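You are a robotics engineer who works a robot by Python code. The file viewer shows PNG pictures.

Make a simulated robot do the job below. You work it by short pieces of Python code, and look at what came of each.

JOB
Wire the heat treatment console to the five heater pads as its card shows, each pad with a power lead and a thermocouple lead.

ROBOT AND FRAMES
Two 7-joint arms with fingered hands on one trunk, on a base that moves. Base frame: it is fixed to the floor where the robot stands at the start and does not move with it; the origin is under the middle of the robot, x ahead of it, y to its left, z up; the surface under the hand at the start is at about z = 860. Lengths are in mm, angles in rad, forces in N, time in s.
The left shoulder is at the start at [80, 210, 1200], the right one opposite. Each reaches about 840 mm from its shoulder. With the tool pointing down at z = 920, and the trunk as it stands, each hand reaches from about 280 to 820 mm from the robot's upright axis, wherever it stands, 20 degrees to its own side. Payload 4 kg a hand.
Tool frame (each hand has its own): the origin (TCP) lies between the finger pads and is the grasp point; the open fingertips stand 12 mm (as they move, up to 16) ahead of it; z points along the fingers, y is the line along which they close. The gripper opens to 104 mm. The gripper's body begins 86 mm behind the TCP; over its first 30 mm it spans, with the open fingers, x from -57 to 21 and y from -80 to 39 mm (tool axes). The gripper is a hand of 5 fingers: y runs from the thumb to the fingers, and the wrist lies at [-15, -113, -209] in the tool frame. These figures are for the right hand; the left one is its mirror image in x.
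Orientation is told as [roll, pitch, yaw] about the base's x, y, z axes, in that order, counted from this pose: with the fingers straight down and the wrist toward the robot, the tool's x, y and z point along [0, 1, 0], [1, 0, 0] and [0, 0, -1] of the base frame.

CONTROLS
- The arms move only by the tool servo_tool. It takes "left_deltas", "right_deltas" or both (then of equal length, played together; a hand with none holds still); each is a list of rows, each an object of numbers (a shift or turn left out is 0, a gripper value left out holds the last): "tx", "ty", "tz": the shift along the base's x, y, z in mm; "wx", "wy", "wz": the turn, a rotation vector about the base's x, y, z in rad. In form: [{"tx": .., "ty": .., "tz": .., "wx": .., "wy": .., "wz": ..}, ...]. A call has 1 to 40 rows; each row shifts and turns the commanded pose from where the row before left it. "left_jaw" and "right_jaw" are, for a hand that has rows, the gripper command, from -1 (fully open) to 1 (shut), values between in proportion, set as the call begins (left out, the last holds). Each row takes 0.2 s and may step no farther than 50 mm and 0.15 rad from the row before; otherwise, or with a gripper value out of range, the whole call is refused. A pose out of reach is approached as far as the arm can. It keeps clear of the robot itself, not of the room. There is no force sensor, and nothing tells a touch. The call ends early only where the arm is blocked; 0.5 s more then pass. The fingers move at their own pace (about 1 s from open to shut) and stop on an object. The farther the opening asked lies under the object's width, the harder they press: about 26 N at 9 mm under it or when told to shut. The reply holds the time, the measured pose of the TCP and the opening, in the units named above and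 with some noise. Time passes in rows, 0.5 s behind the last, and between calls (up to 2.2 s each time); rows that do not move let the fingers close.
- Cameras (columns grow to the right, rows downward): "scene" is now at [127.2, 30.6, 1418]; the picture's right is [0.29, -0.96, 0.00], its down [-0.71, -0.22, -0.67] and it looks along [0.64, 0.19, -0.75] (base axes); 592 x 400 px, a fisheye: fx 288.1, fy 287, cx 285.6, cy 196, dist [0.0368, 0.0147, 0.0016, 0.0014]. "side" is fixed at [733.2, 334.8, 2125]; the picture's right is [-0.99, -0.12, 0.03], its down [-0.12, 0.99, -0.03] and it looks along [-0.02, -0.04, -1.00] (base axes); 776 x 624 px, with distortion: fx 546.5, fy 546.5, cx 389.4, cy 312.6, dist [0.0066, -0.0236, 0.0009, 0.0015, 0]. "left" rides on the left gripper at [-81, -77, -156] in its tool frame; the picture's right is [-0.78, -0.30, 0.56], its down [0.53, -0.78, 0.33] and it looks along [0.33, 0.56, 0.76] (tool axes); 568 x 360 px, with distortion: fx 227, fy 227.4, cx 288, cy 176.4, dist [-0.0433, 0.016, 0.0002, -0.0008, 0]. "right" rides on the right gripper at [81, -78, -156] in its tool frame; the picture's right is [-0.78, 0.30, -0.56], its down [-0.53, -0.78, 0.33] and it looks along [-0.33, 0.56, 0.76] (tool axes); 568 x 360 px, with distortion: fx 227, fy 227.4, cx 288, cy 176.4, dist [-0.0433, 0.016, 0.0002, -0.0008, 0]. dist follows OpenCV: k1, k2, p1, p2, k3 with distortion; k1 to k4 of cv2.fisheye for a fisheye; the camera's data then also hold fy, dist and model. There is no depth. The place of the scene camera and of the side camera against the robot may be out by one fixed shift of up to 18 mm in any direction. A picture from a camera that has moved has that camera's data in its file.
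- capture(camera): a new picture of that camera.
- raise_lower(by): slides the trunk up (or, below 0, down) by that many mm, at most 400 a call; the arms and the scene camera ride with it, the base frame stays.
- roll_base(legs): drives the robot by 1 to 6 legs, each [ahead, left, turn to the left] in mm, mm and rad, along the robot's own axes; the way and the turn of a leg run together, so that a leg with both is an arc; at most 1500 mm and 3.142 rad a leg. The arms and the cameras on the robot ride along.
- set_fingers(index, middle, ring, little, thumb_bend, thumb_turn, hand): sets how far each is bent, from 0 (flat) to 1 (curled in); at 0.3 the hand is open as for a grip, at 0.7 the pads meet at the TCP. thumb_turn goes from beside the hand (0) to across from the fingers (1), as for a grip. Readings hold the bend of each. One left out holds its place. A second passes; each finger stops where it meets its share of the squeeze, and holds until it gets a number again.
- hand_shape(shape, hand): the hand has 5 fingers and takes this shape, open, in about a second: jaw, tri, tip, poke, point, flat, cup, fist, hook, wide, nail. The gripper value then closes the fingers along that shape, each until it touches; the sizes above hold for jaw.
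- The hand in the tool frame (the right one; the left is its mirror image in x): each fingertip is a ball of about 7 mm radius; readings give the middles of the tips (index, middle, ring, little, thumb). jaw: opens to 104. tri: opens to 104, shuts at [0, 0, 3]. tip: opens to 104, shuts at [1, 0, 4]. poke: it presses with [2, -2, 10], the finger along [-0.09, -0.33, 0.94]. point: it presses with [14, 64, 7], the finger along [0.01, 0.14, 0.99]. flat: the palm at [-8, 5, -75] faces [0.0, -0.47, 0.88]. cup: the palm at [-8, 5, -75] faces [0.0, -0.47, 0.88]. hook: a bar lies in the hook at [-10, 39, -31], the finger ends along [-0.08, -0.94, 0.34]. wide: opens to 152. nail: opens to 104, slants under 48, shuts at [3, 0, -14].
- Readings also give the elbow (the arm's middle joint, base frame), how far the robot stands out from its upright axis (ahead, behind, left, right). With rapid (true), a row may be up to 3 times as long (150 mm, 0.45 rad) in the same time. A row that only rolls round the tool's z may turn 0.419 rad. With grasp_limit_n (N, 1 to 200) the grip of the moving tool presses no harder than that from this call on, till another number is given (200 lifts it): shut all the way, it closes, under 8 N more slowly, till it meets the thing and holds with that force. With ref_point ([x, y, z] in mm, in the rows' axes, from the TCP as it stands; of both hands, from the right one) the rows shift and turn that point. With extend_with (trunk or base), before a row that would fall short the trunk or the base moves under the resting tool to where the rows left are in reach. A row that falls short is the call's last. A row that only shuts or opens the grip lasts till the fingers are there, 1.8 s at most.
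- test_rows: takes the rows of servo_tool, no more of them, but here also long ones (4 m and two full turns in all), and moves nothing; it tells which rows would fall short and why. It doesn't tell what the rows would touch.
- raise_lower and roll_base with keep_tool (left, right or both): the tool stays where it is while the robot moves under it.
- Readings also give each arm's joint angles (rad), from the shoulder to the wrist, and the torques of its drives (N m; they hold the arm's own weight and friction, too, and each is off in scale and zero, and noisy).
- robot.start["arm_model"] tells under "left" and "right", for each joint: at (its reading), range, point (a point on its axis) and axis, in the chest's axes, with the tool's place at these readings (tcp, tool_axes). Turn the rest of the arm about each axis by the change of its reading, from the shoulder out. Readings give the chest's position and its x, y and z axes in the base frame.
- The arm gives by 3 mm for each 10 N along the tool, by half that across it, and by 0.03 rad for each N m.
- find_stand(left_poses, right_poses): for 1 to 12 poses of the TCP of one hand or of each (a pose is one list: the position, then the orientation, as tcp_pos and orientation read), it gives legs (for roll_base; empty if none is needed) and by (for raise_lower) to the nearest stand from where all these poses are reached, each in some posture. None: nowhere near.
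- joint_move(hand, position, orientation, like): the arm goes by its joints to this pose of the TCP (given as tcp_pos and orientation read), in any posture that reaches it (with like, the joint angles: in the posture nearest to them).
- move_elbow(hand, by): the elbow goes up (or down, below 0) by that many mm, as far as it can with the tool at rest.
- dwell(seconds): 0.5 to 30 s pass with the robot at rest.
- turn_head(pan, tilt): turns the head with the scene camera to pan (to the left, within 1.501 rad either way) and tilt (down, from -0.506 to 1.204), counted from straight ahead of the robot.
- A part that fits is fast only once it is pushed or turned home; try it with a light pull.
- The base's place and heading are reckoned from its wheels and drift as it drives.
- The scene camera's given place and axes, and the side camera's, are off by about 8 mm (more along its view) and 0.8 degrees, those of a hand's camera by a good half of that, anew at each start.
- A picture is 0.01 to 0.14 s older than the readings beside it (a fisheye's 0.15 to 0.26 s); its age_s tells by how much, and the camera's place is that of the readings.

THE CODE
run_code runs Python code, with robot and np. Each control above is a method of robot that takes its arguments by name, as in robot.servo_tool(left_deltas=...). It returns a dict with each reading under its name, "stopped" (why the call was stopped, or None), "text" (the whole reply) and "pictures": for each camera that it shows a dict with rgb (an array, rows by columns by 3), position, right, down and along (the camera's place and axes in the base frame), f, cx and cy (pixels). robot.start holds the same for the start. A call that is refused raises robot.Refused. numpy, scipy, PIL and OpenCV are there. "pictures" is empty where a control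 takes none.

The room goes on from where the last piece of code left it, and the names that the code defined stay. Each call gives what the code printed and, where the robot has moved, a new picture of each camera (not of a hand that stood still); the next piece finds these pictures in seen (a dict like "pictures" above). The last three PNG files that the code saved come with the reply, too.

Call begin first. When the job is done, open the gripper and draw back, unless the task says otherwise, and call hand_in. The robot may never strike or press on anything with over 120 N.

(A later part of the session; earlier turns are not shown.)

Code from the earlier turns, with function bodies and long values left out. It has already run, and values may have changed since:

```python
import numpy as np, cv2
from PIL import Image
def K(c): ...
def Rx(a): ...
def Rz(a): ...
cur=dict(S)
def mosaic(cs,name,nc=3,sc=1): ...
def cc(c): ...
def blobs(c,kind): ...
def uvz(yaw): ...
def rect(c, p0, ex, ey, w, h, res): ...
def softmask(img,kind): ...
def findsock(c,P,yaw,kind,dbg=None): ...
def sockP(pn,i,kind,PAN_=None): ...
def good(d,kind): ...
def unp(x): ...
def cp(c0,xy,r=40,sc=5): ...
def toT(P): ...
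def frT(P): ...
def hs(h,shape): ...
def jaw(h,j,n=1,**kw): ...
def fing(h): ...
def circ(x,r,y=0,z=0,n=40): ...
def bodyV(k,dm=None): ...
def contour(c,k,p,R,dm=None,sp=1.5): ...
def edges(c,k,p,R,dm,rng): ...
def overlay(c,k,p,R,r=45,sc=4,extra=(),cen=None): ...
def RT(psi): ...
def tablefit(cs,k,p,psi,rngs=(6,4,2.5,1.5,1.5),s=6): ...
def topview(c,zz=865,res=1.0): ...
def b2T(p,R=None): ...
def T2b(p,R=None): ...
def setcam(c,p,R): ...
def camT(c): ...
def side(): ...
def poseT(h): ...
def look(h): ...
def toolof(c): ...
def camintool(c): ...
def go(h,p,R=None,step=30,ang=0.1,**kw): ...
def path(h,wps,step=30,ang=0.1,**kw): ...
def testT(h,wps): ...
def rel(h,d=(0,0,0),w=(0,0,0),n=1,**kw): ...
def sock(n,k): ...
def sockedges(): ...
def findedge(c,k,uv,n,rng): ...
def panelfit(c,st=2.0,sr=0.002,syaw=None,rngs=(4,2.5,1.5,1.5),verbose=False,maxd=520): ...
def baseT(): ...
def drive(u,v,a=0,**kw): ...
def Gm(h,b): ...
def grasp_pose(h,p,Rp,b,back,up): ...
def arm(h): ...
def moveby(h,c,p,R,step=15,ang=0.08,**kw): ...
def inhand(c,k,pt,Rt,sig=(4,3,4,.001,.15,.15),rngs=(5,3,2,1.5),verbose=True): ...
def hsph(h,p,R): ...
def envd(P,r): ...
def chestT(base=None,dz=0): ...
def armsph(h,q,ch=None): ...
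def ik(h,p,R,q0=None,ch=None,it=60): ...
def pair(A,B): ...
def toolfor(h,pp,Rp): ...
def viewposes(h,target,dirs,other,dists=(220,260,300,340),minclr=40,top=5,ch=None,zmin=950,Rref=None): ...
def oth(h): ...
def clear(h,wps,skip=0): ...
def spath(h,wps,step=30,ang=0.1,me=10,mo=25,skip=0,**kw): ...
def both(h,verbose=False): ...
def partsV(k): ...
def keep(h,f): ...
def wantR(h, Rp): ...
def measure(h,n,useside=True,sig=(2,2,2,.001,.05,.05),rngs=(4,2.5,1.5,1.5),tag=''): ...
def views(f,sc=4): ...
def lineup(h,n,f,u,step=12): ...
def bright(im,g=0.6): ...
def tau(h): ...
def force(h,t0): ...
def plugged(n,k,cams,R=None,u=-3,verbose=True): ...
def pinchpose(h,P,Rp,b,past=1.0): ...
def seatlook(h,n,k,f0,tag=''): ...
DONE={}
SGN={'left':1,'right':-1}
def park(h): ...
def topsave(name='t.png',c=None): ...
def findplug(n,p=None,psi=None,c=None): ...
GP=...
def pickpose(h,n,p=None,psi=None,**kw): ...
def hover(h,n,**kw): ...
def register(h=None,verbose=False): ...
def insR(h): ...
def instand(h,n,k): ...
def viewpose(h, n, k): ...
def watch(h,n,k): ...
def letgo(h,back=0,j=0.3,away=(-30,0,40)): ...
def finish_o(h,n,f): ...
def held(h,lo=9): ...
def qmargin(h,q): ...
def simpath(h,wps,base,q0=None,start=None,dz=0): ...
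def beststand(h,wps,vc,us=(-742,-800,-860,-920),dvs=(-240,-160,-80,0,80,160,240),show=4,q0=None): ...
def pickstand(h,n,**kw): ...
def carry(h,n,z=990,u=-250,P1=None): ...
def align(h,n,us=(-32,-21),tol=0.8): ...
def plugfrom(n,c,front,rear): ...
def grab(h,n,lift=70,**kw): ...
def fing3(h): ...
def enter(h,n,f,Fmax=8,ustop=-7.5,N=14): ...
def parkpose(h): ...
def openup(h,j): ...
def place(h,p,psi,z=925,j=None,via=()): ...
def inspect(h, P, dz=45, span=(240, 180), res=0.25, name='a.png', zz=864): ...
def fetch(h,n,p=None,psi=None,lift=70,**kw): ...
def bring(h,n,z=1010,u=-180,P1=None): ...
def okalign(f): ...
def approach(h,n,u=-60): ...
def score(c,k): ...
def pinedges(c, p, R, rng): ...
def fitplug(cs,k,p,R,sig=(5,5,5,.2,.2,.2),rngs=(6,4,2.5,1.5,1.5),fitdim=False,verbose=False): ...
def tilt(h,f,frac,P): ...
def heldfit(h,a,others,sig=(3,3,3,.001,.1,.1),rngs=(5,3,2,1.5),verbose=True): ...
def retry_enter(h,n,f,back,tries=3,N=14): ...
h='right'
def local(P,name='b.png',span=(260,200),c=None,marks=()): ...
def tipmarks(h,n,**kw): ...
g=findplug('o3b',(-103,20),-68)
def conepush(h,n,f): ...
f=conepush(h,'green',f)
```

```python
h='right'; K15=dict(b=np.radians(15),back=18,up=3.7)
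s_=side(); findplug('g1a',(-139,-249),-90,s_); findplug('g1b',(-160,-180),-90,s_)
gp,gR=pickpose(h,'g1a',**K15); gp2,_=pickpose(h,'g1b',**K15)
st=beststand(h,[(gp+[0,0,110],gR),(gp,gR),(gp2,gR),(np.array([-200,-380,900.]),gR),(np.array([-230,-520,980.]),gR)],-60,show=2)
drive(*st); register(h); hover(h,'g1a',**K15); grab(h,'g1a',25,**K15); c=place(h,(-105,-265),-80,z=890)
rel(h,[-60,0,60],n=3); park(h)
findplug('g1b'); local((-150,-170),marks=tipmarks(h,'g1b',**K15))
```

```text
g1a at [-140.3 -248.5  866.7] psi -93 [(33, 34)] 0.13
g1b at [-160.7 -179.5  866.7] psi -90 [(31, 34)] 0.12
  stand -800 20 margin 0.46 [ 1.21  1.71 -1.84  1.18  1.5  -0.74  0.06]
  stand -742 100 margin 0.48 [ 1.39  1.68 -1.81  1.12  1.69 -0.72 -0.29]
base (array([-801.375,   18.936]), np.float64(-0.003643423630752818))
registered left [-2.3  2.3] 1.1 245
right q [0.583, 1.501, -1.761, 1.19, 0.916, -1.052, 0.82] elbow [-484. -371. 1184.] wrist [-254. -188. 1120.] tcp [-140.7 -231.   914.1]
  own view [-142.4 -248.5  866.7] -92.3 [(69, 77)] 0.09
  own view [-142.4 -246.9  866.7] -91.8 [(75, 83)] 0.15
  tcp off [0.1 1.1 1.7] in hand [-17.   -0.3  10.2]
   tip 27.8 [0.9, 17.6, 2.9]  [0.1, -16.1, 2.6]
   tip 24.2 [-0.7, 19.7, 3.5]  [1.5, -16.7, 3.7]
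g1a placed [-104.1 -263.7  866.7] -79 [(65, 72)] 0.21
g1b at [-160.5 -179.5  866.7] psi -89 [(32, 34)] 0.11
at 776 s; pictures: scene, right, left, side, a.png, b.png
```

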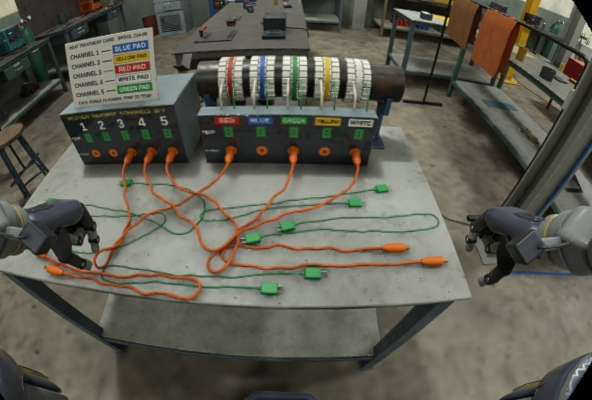

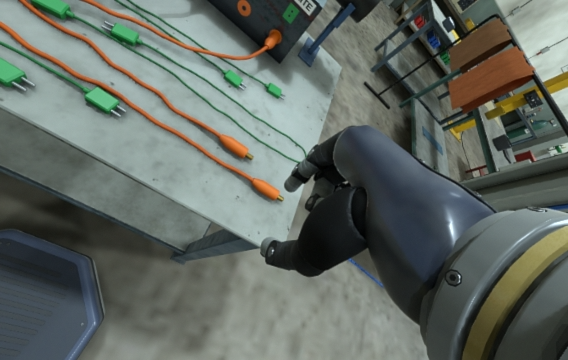

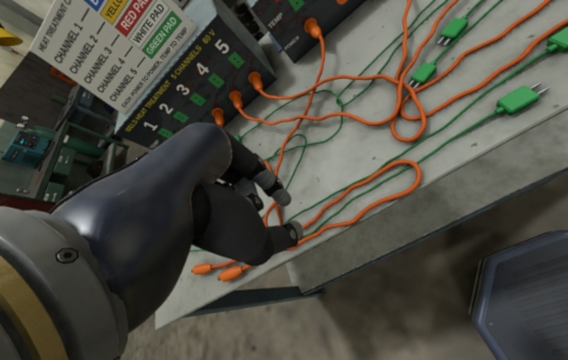

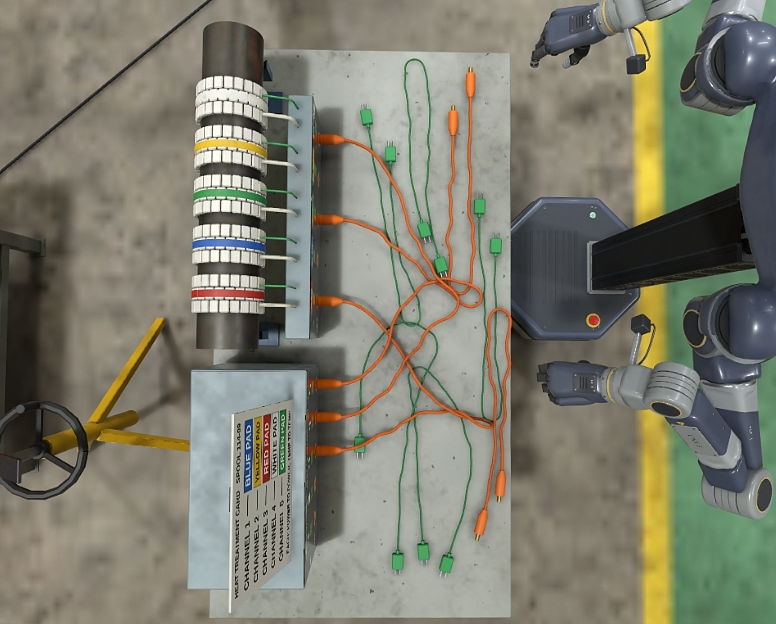

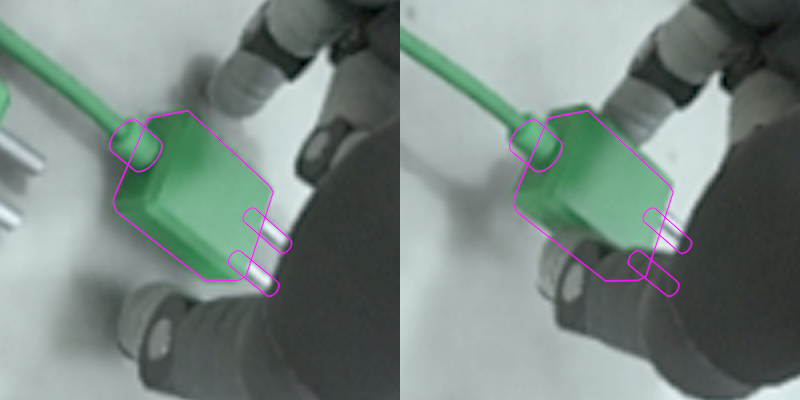

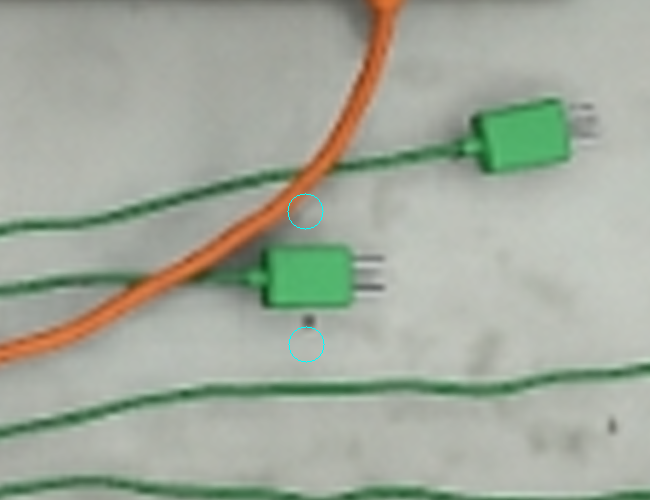

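```python
K5=dict(b=np.radians(3),back=12,up=3.9,jaw=0.27)
hover(h,'g1b',**K5); grab(h,'g1b',16,**K5)
rel(h,[-10,-200,0],n=16); fing3(h); topsave()
```

```text
right q [0.628, 1.365, -1.583, 1.306, 0.89, -1.054, 0.798] elbow [-500. -376. 1145.] wrist [-276. -174. 1124.] tcp [-162.  -169.1  913.1]
  own view [-163.1 -178.8  866.7] -90.0 [(71, 78)] 0.24
  own view [-163.  -179.3  866.7] -89.5 [(77, 84)] 0.16
  tcp off [-0.   0.8  2.1] in hand [-12.5  -0.2   6.5]
   tip 17.4 [0.0, 19.1, 4.1]  [-0.3, -18.5, 2.5]
   tip 18.6 [-0.3, 15.9, 3.8]  [-0.3, -18.5, 2.5]
   tip 18.6 [-0.3, 15.9, 3.8]  [-0.3, -18.5, 2.5]
at 790 s; pictures: scene, right, side, a.png, t.png
```

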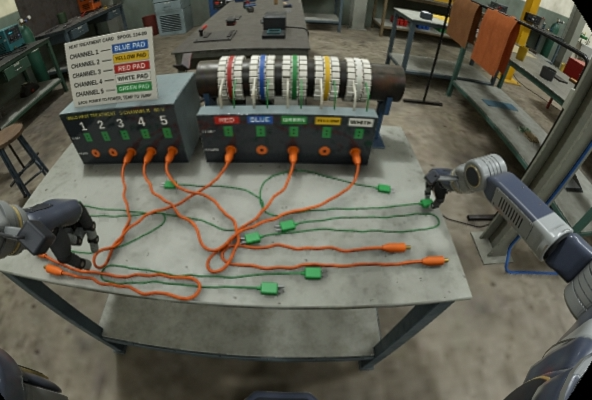

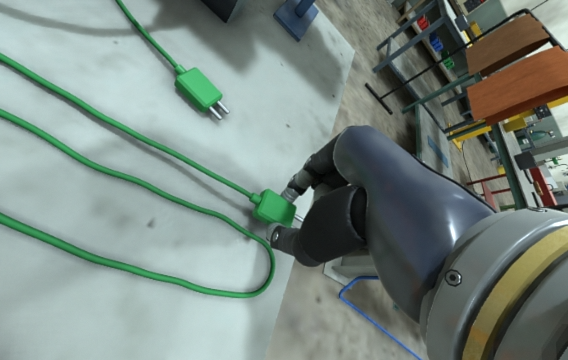

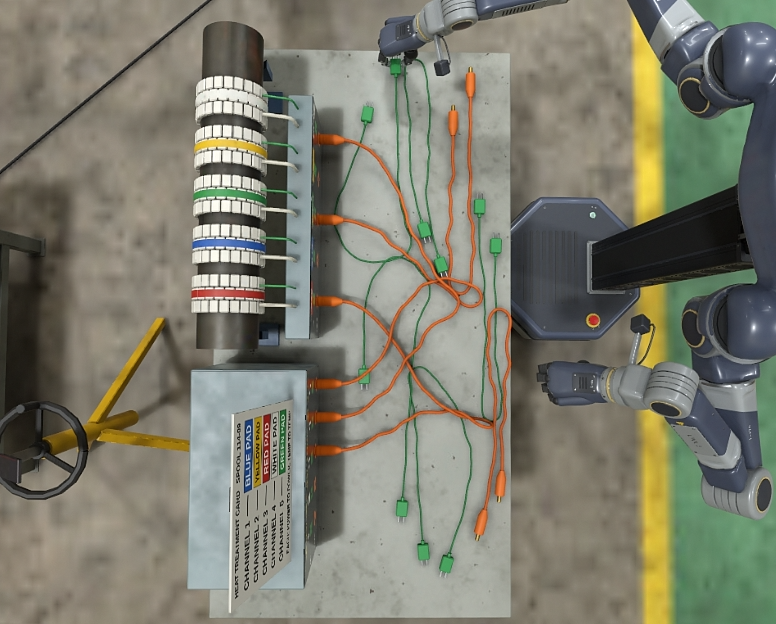

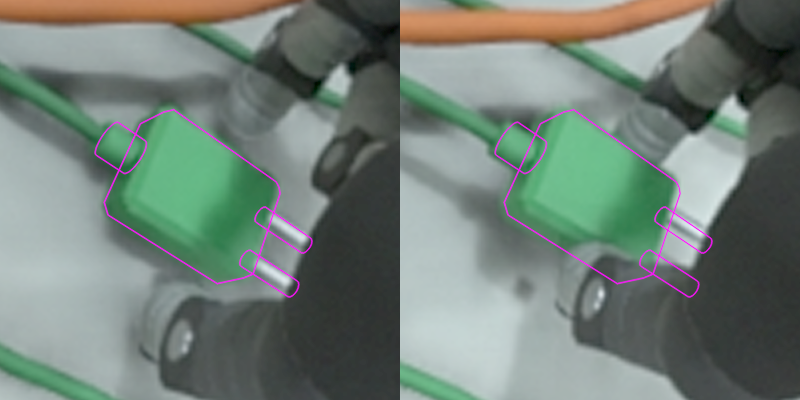

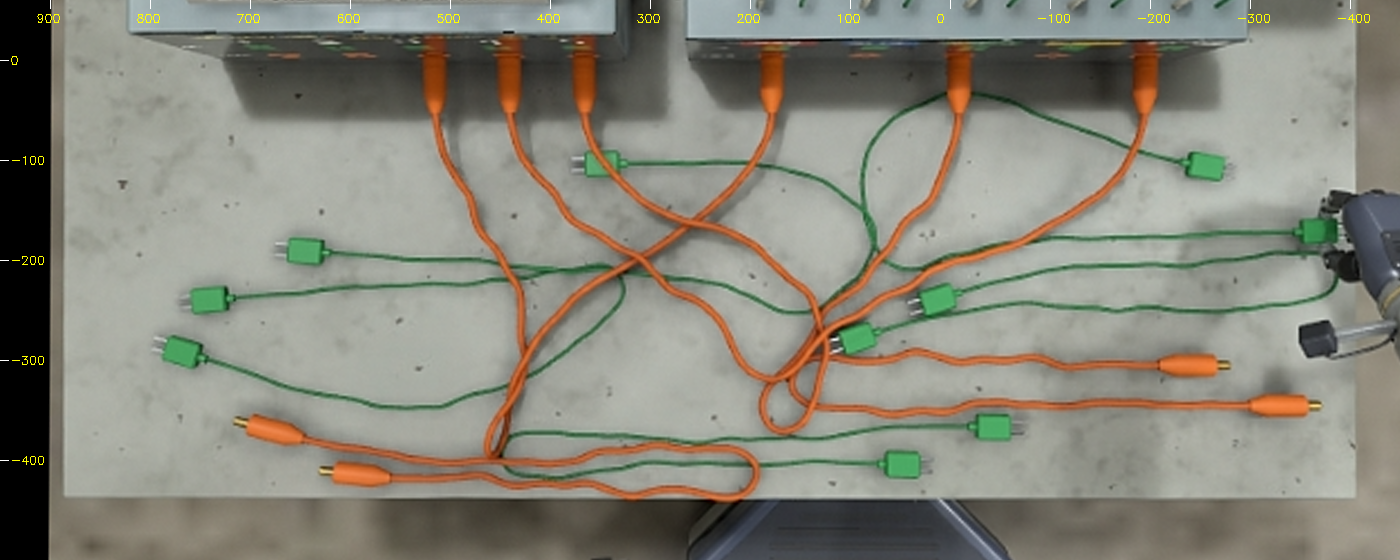

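```python
drive(-742,170,keep_tool='right'); register('left'); fing3('right')
findplug('g4b',(-191,662),89)
hover('left','g4b'); grab('left','g4b',16)
rel('left',[0,150,0],n=12); fing3('left'); fing3('right'); topsave()
```

```text
base (array([-740.894,  171.799]), np.float64(-0.012515087406075126))
registered left [-0.5 -1.5] 4.4 289
   tip 18.2 [1.0, 17.2, 3.3]  [-0.3, -18.5, 2.5]
g4b at [-189.6  660.8  866.7] psi 85 [(33, 35)] 0.16
left q [1.237, 1.283, -1.754, 1.618, 0.297, -1.091, 0.407] elbow [-579.  655. 1116.] wrist [-318.  512. 1076.] tcp [-190.8  640.8  914. ]
  own view [-191.5  659.9  866.7] 84.8 [(72, 76)] 0.20
  own view [-192.4  659.5  866.7] 85.2 [(74, 76)] 0.17
  tcp off [-0.3 -0.5  0.9] in hand [12.8  0.2 18.3]
   tip 24.5 [-0.3, 23.2, 4.4]  [1.4, -19.2, 2.6]
   tip 19.1 [0.1, 18.8, 3.9]  [1.4, -15.9, 2.8]
   tip 19.1 [0.1, 18.8, 3.9]  [1.4, -15.9, 2.8]
   tip 17.5 [0.3, 16.9, 4.2]  [0.5, -17.2, 2.1]
at 807 s; pictures: scene, left, side, a.png, t.png
```

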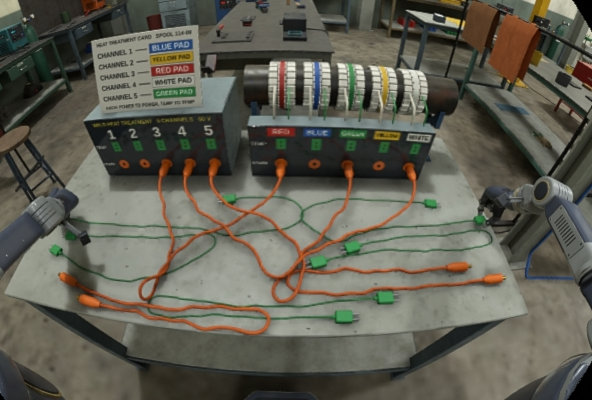

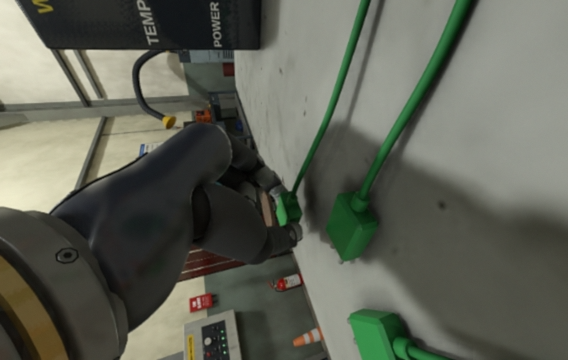

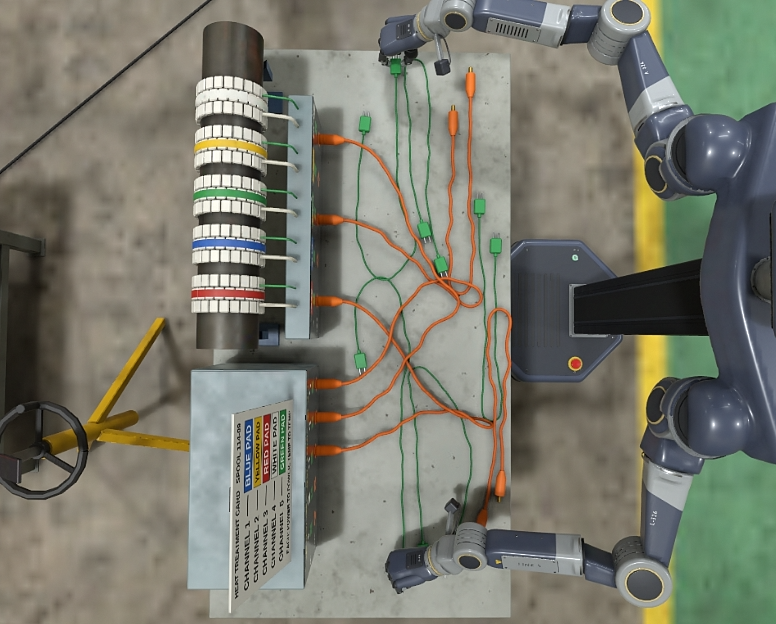

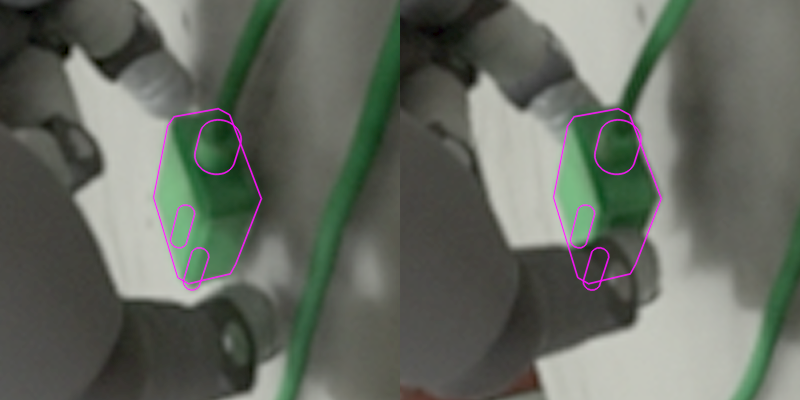

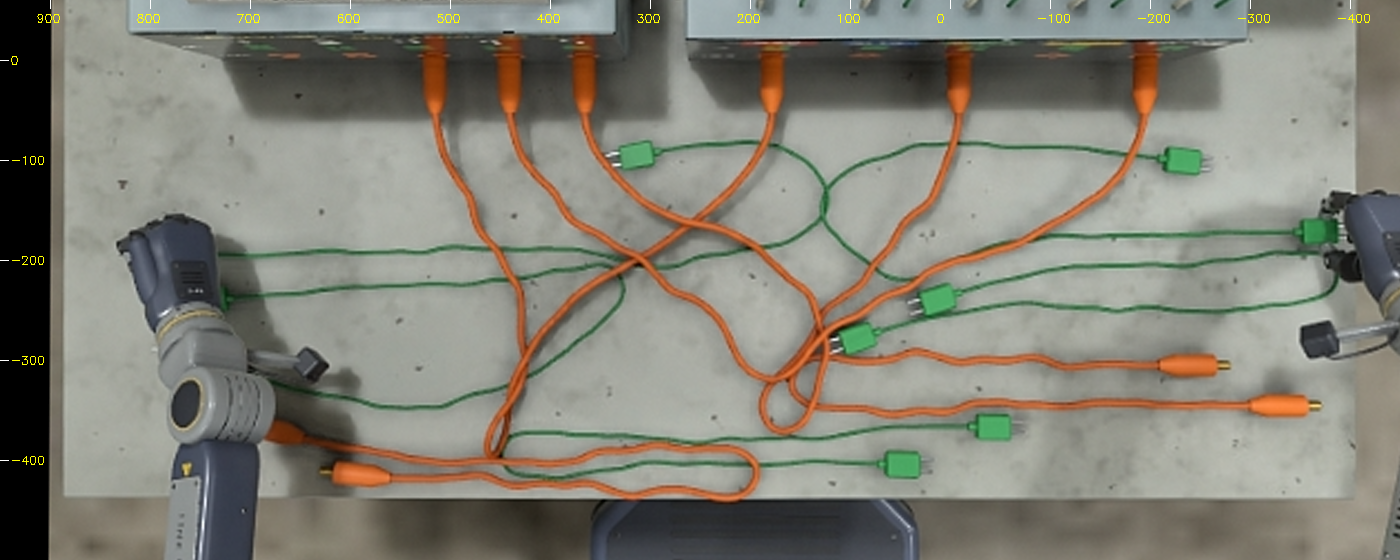

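```python
p,R=poseT('left'); print(testT('left',[(p+[-10,140,0],R)]))
rel('left',[-10,140,0],n=12); fing3('left'); fing3('right'); arm('left'); local((-160,100),span=(640,300))
```

```text
every row is in reach
   tip 19.1 [0.1, 18.8, 3.9]  [1.4, -15.9, 2.8]
   tip 17.5 [0.3, 16.9, 4.2]  [0.5, -17.2, 2.1]
left q [1.223, 1.408, -2.018, 0.648, 1.522, -0.209, -0.681] elbow [-571.  664. 1161.] wrist [-332.  798. 1045.] tcp [-203.8  928.2  883.5]
at 811 s; pictures: scene, left, side, b.png
```

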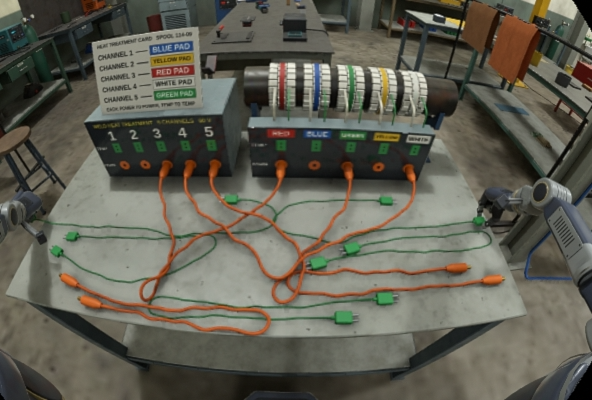

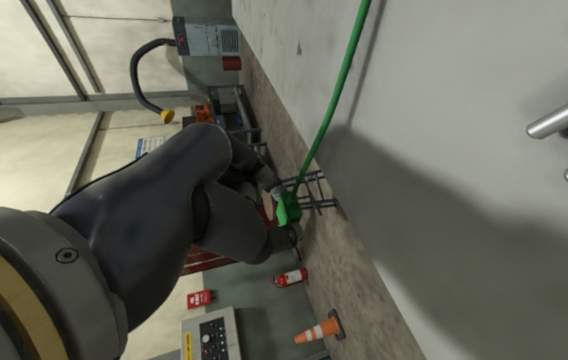

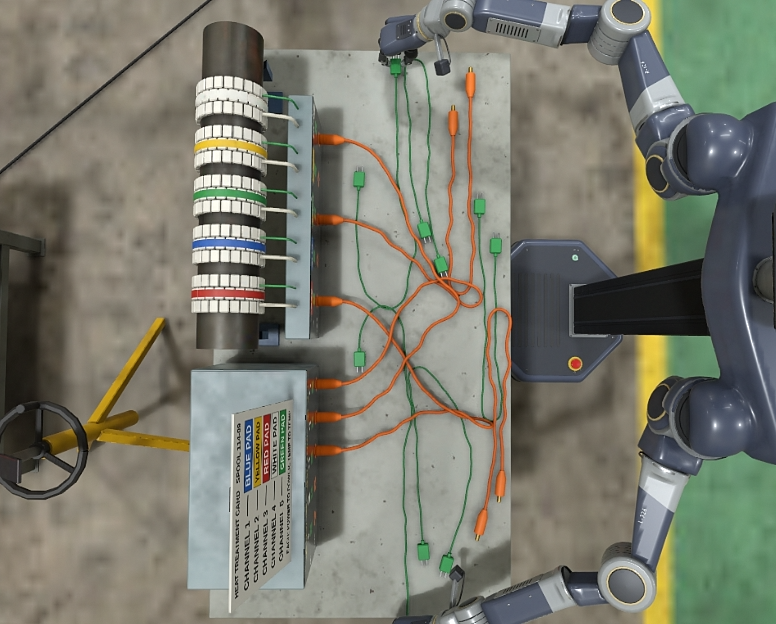

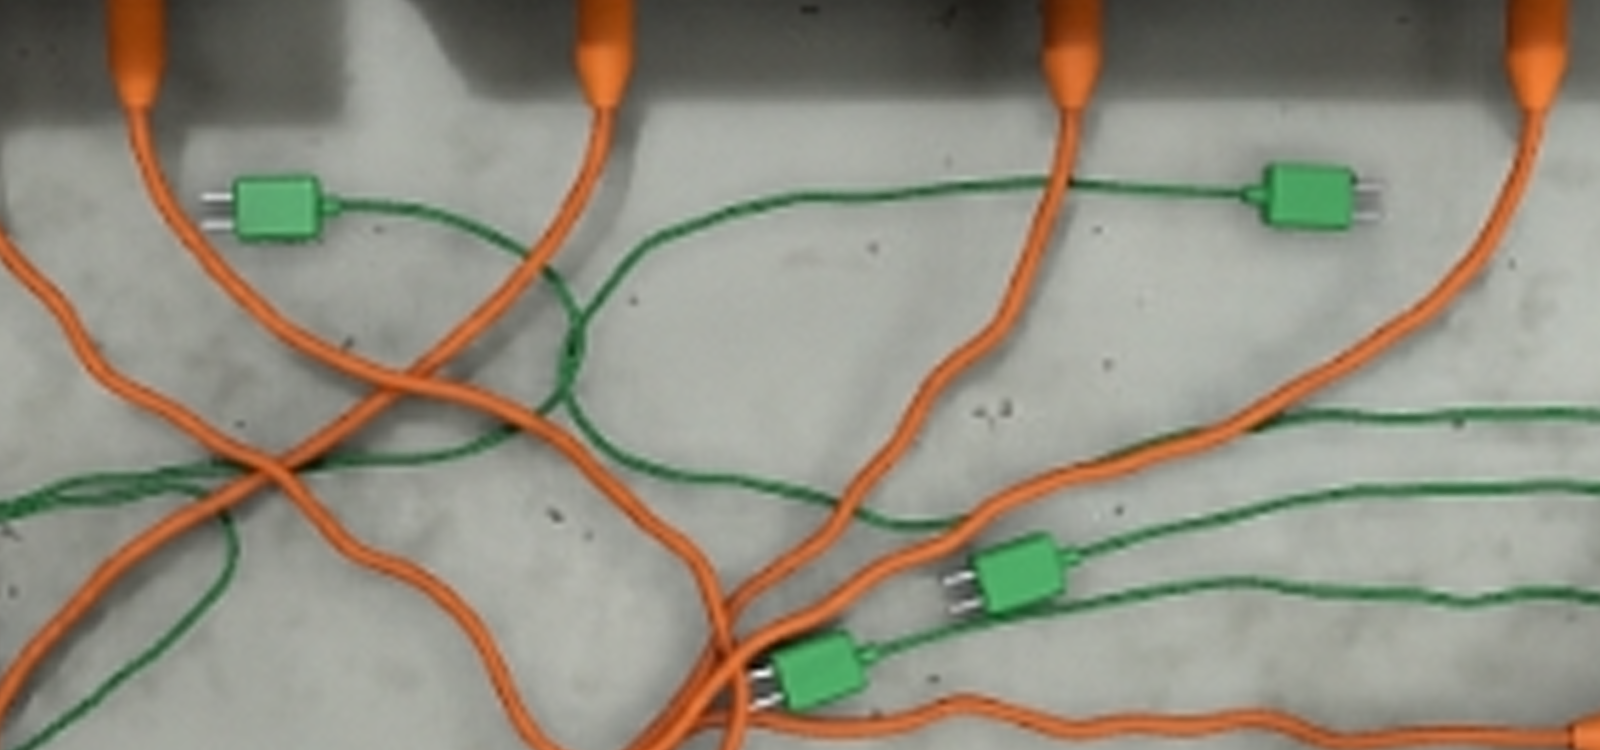

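```python
p,R=poseT('right'); print(testT('right',[(p+[-70,-130,8],R)]))
rel('right',[-70,-130,8],n=12); fing3('left'); fing3('right'); arm('right'); local((-160,100),span=(560,260))
```

```text
every row is in reach
   tip 19.0 [0.1, 18.8, 3.9]  [1.4, -15.9, 2.8]
   tip 17.8 [0.3, 16.9, 4.2]  [0.5, -17.2, 2.1]
right q [1.29, 1.309, -1.319, 0.607, 1.674, -1.002, -0.883] elbow [-598. -327. 1119.] wrist [-358. -507. 1103.] tcp [-241.6 -496.3  893.6]
at 814 s; pictures: scene, right, side, b.png
```

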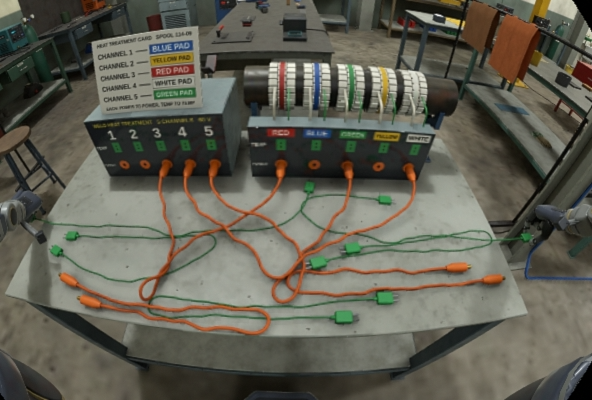

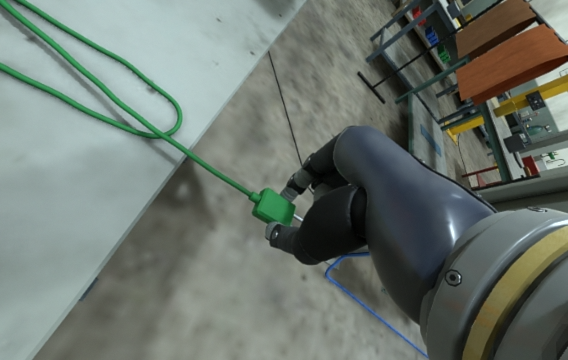

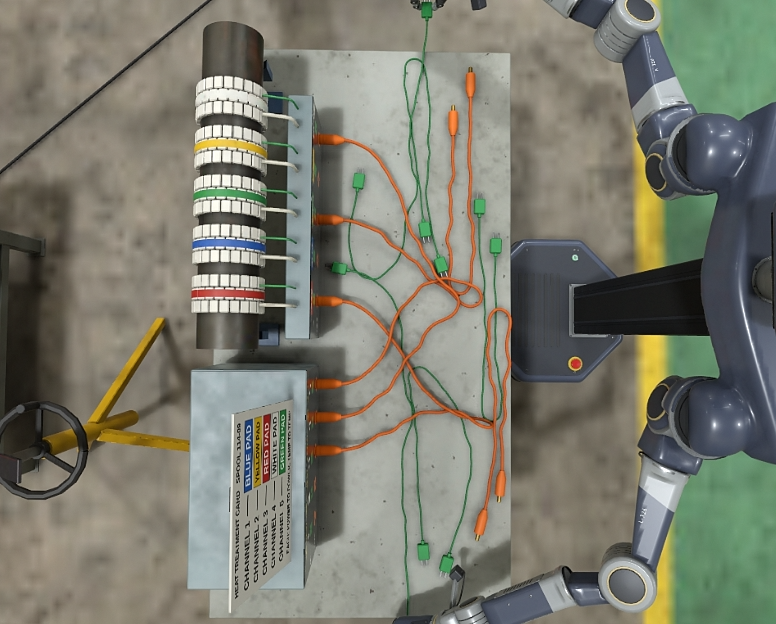

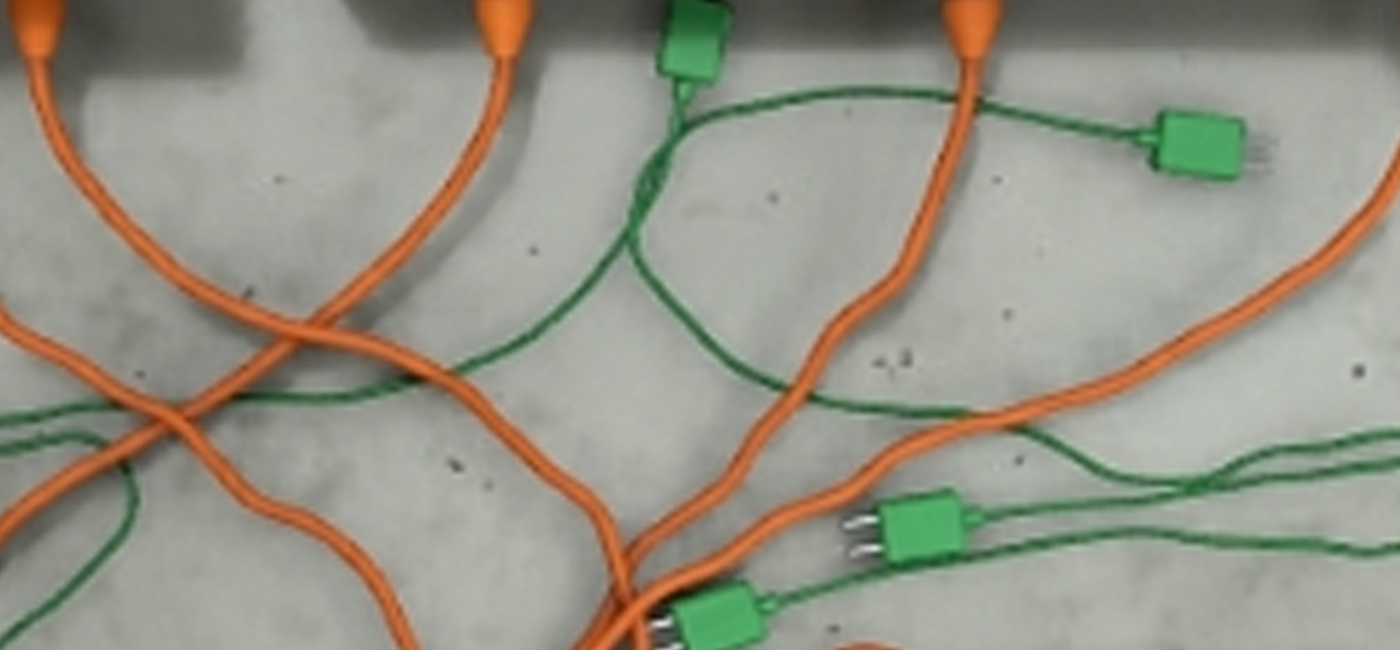

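```python
p,R=poseT('right'); R2=Rx(-0.45)@Rz(-0.15)@R; print(testT('right',[(p+[0,0,15],R2),(p+[-10,-85,15],R2)]))
spath('right',[(p+[0,0,15],R2),(p+[-10,-85,15],R2)],8,0.05,me=0); fing3('left'); fing3('right'); arm('right'); local((-140,70),span=(460,240))
```

```text
every row is in reach
   tip 19.5 [-1.5, 20.1, 4.4]  [1.4, -15.9, 2.8]
   tip 17.9 [0.3, 16.9, 4.2]  [0.5, -17.2, 2.1]
right q [1.384, 1.354, -1.567, 0.785, 1.333, -0.581, -0.572] elbow [-623. -332. 1136.] wrist [-367. -484. 1093.] tcp [-249.9 -581.8  911.1]
at 820 s; pictures: scene, right, side, b.png
```

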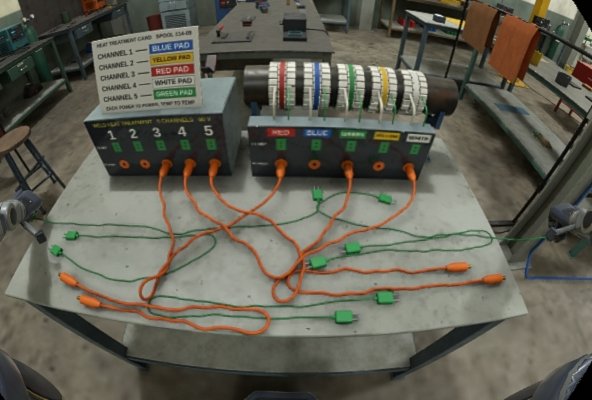

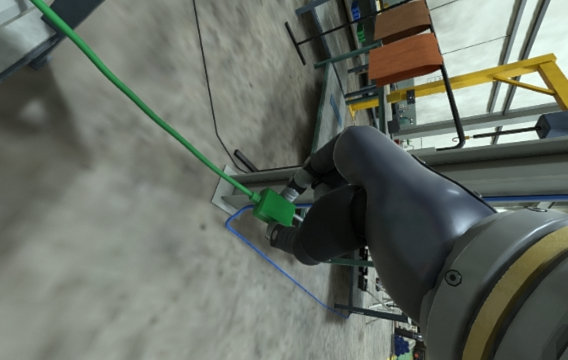

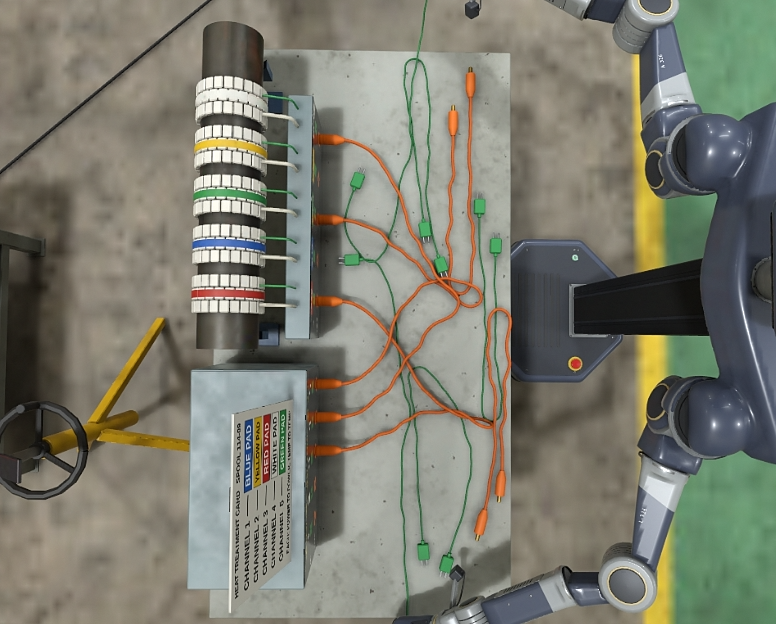

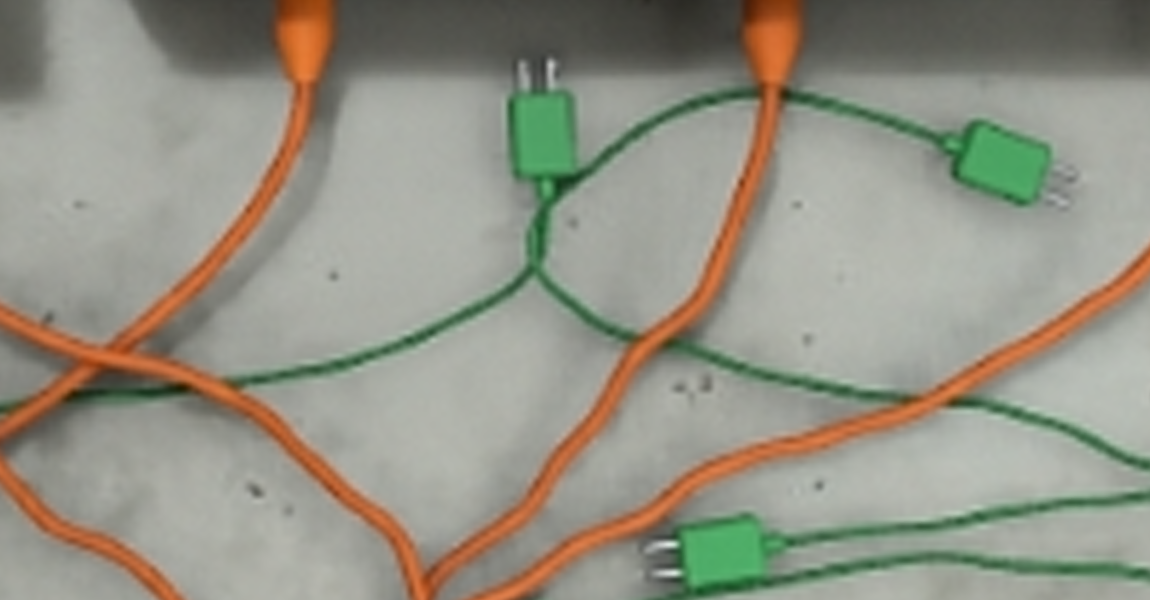

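```python
p,R=poseT('right'); R2=Rx(-0.25)@R; t0=tau('right')
spath('right',[(p+[-15,-80,5],R2)],8,0.05,me=0); fing3('left'); fing3('right'); arm('right'); local((-140,70),span=(460,240))
```

```text
tip 21.0 [-1.5, 20.1, 4.4]  [0.0, -16.1, 2.7]
   tip 18.0 [0.3, 16.9, 4.2]  [0.5, -17.2, 2.1]
right q [1.316, 1.309, -1.504, 0.536, 1.333, -0.37, -0.864] elbow [-610. -327. 1123.] wrist [-381. -521. 1067.] tcp [-264.4 -662.2  915.5]
at 823 s; pictures: scene, right, side, b.png
```

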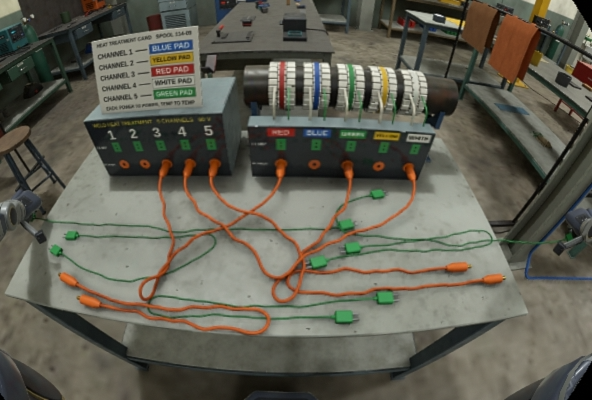

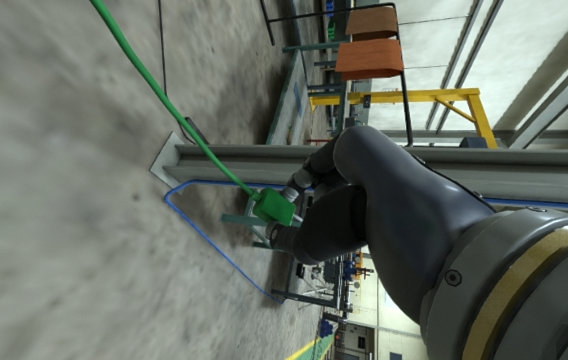

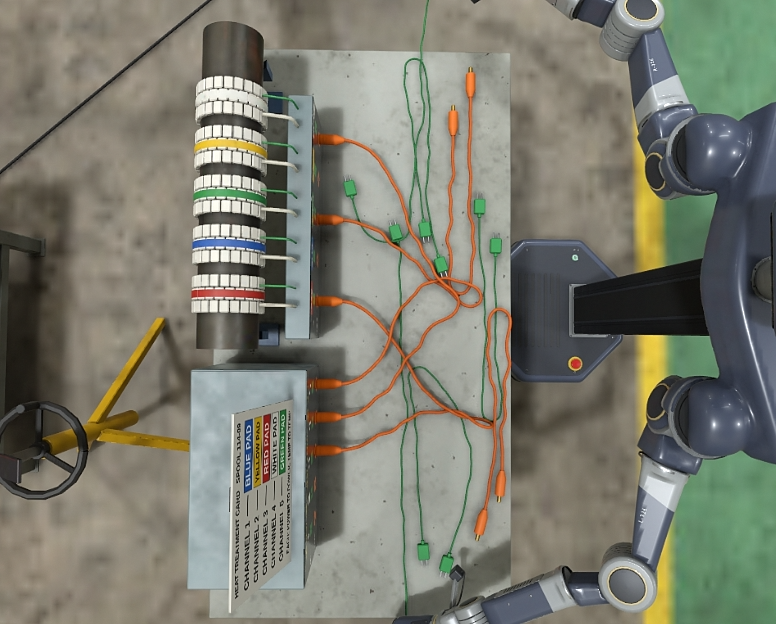

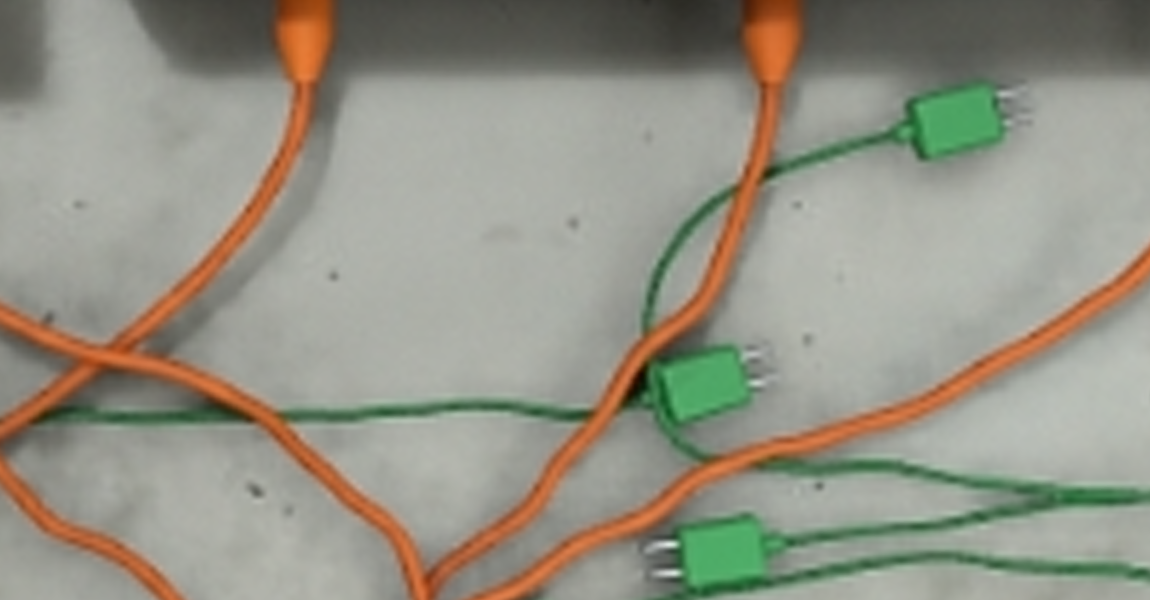

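```python
p,R=poseT('left')
spath('left',[(p+[-35,62,35],R)],6,0.05,me=0); fing3('left'); fing3('right'); arm('left'); local((-140,70),span=(460,240))
```

```text
tip 21.0 [-1.5, 20.1, 4.4]  [0.0, -16.1, 2.7]
   tip 18.0 [1.2, 18.4, 5.7]  [0.4, -17.2, 3.2]
left q [1.265, 1.365, -1.627, 0.447, 1.822, -0.405, -1.377] elbow [-584.  664. 1142.] wrist [-369.  861. 1080.] tcp [-240.6  989.4  919.8]
at 827 s; pictures: scene, left, side, b.png
```

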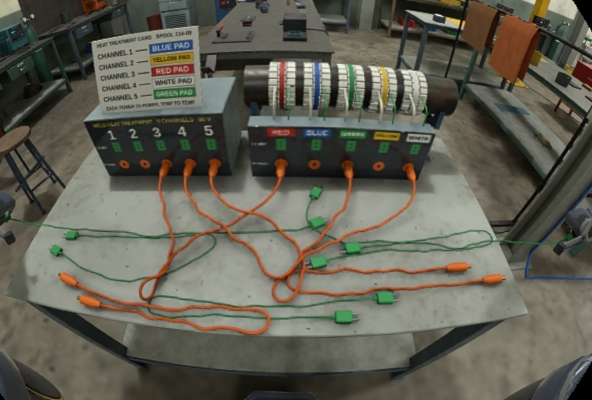

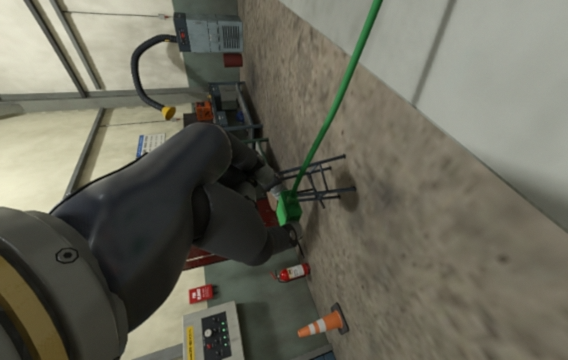

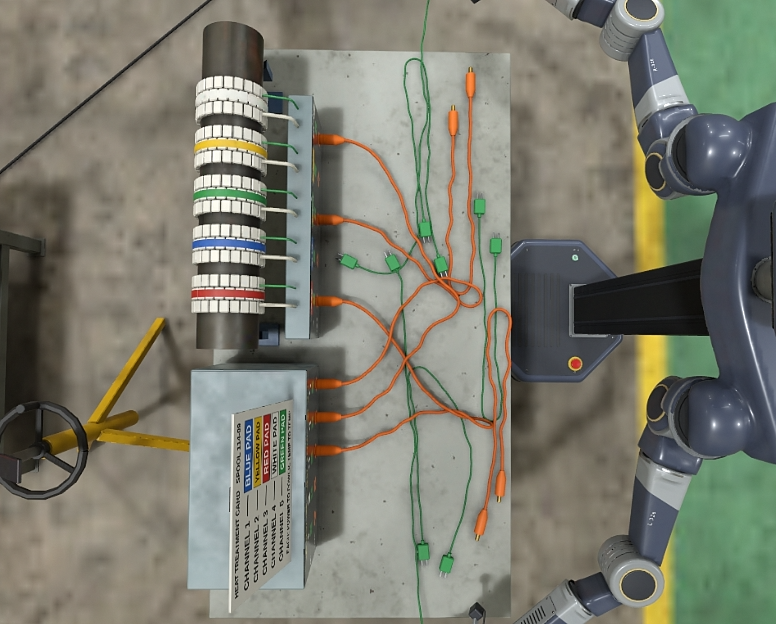

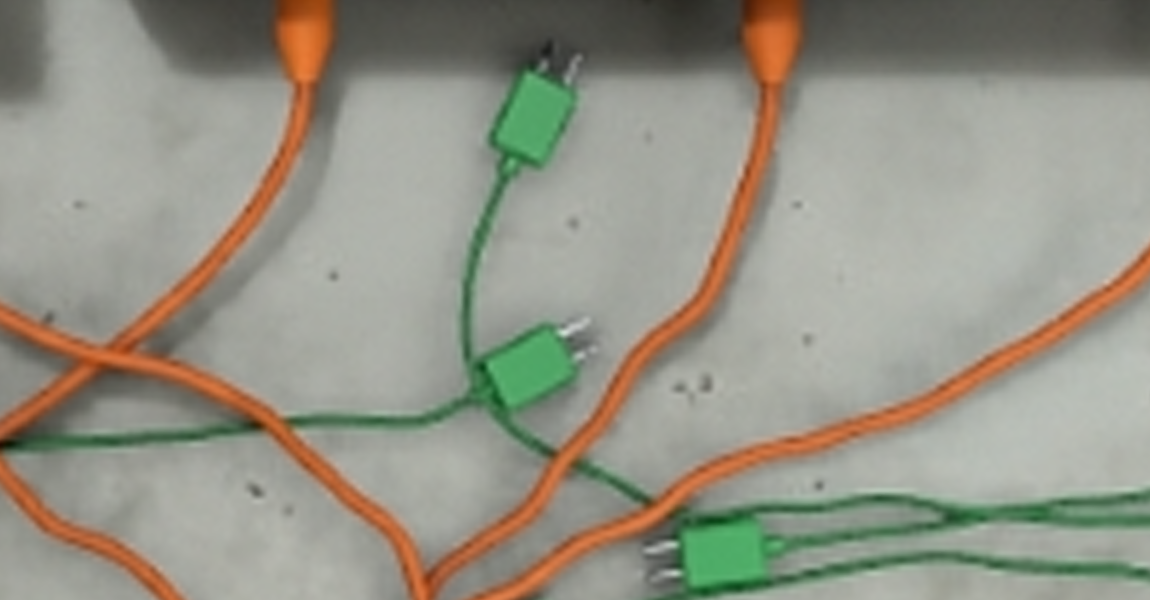

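```python
h='left'; p,R=poseT(h)
P,RR=toolfor(h,np.array([-170,860,915.]),Rz(np.radians(70)))
spath(h,[(P,RR)],15,0.08,me=0)
p,R=poseT('right'); P,RR=toolfor('right',np.array([-200,-470,915.]),Rz(np.radians(-85))); spath('right',[(P,RR)],15,0.08,me=0)
c=place(h,(-150,855),60,z=900); park(h)
drive(-742,0,keep_tool='right'); register('left')
c=place('right',(-105,-372),-55,z=905); park('right'); topsave()
```

```text
g4b placed [-169.4  870.   866.7] 112 [(72, 78)] 0.17
base (array([-739.875,   -0.849]), np.float64(-0.004065554125258247))
registered left [ 0.2 -0.8] 1.8 244
g1b placed [-106.3 -376.   866.7] -83 [(49, 72)] 0.48
at 859 s; pictures: scene, right, left, side, t.png
```

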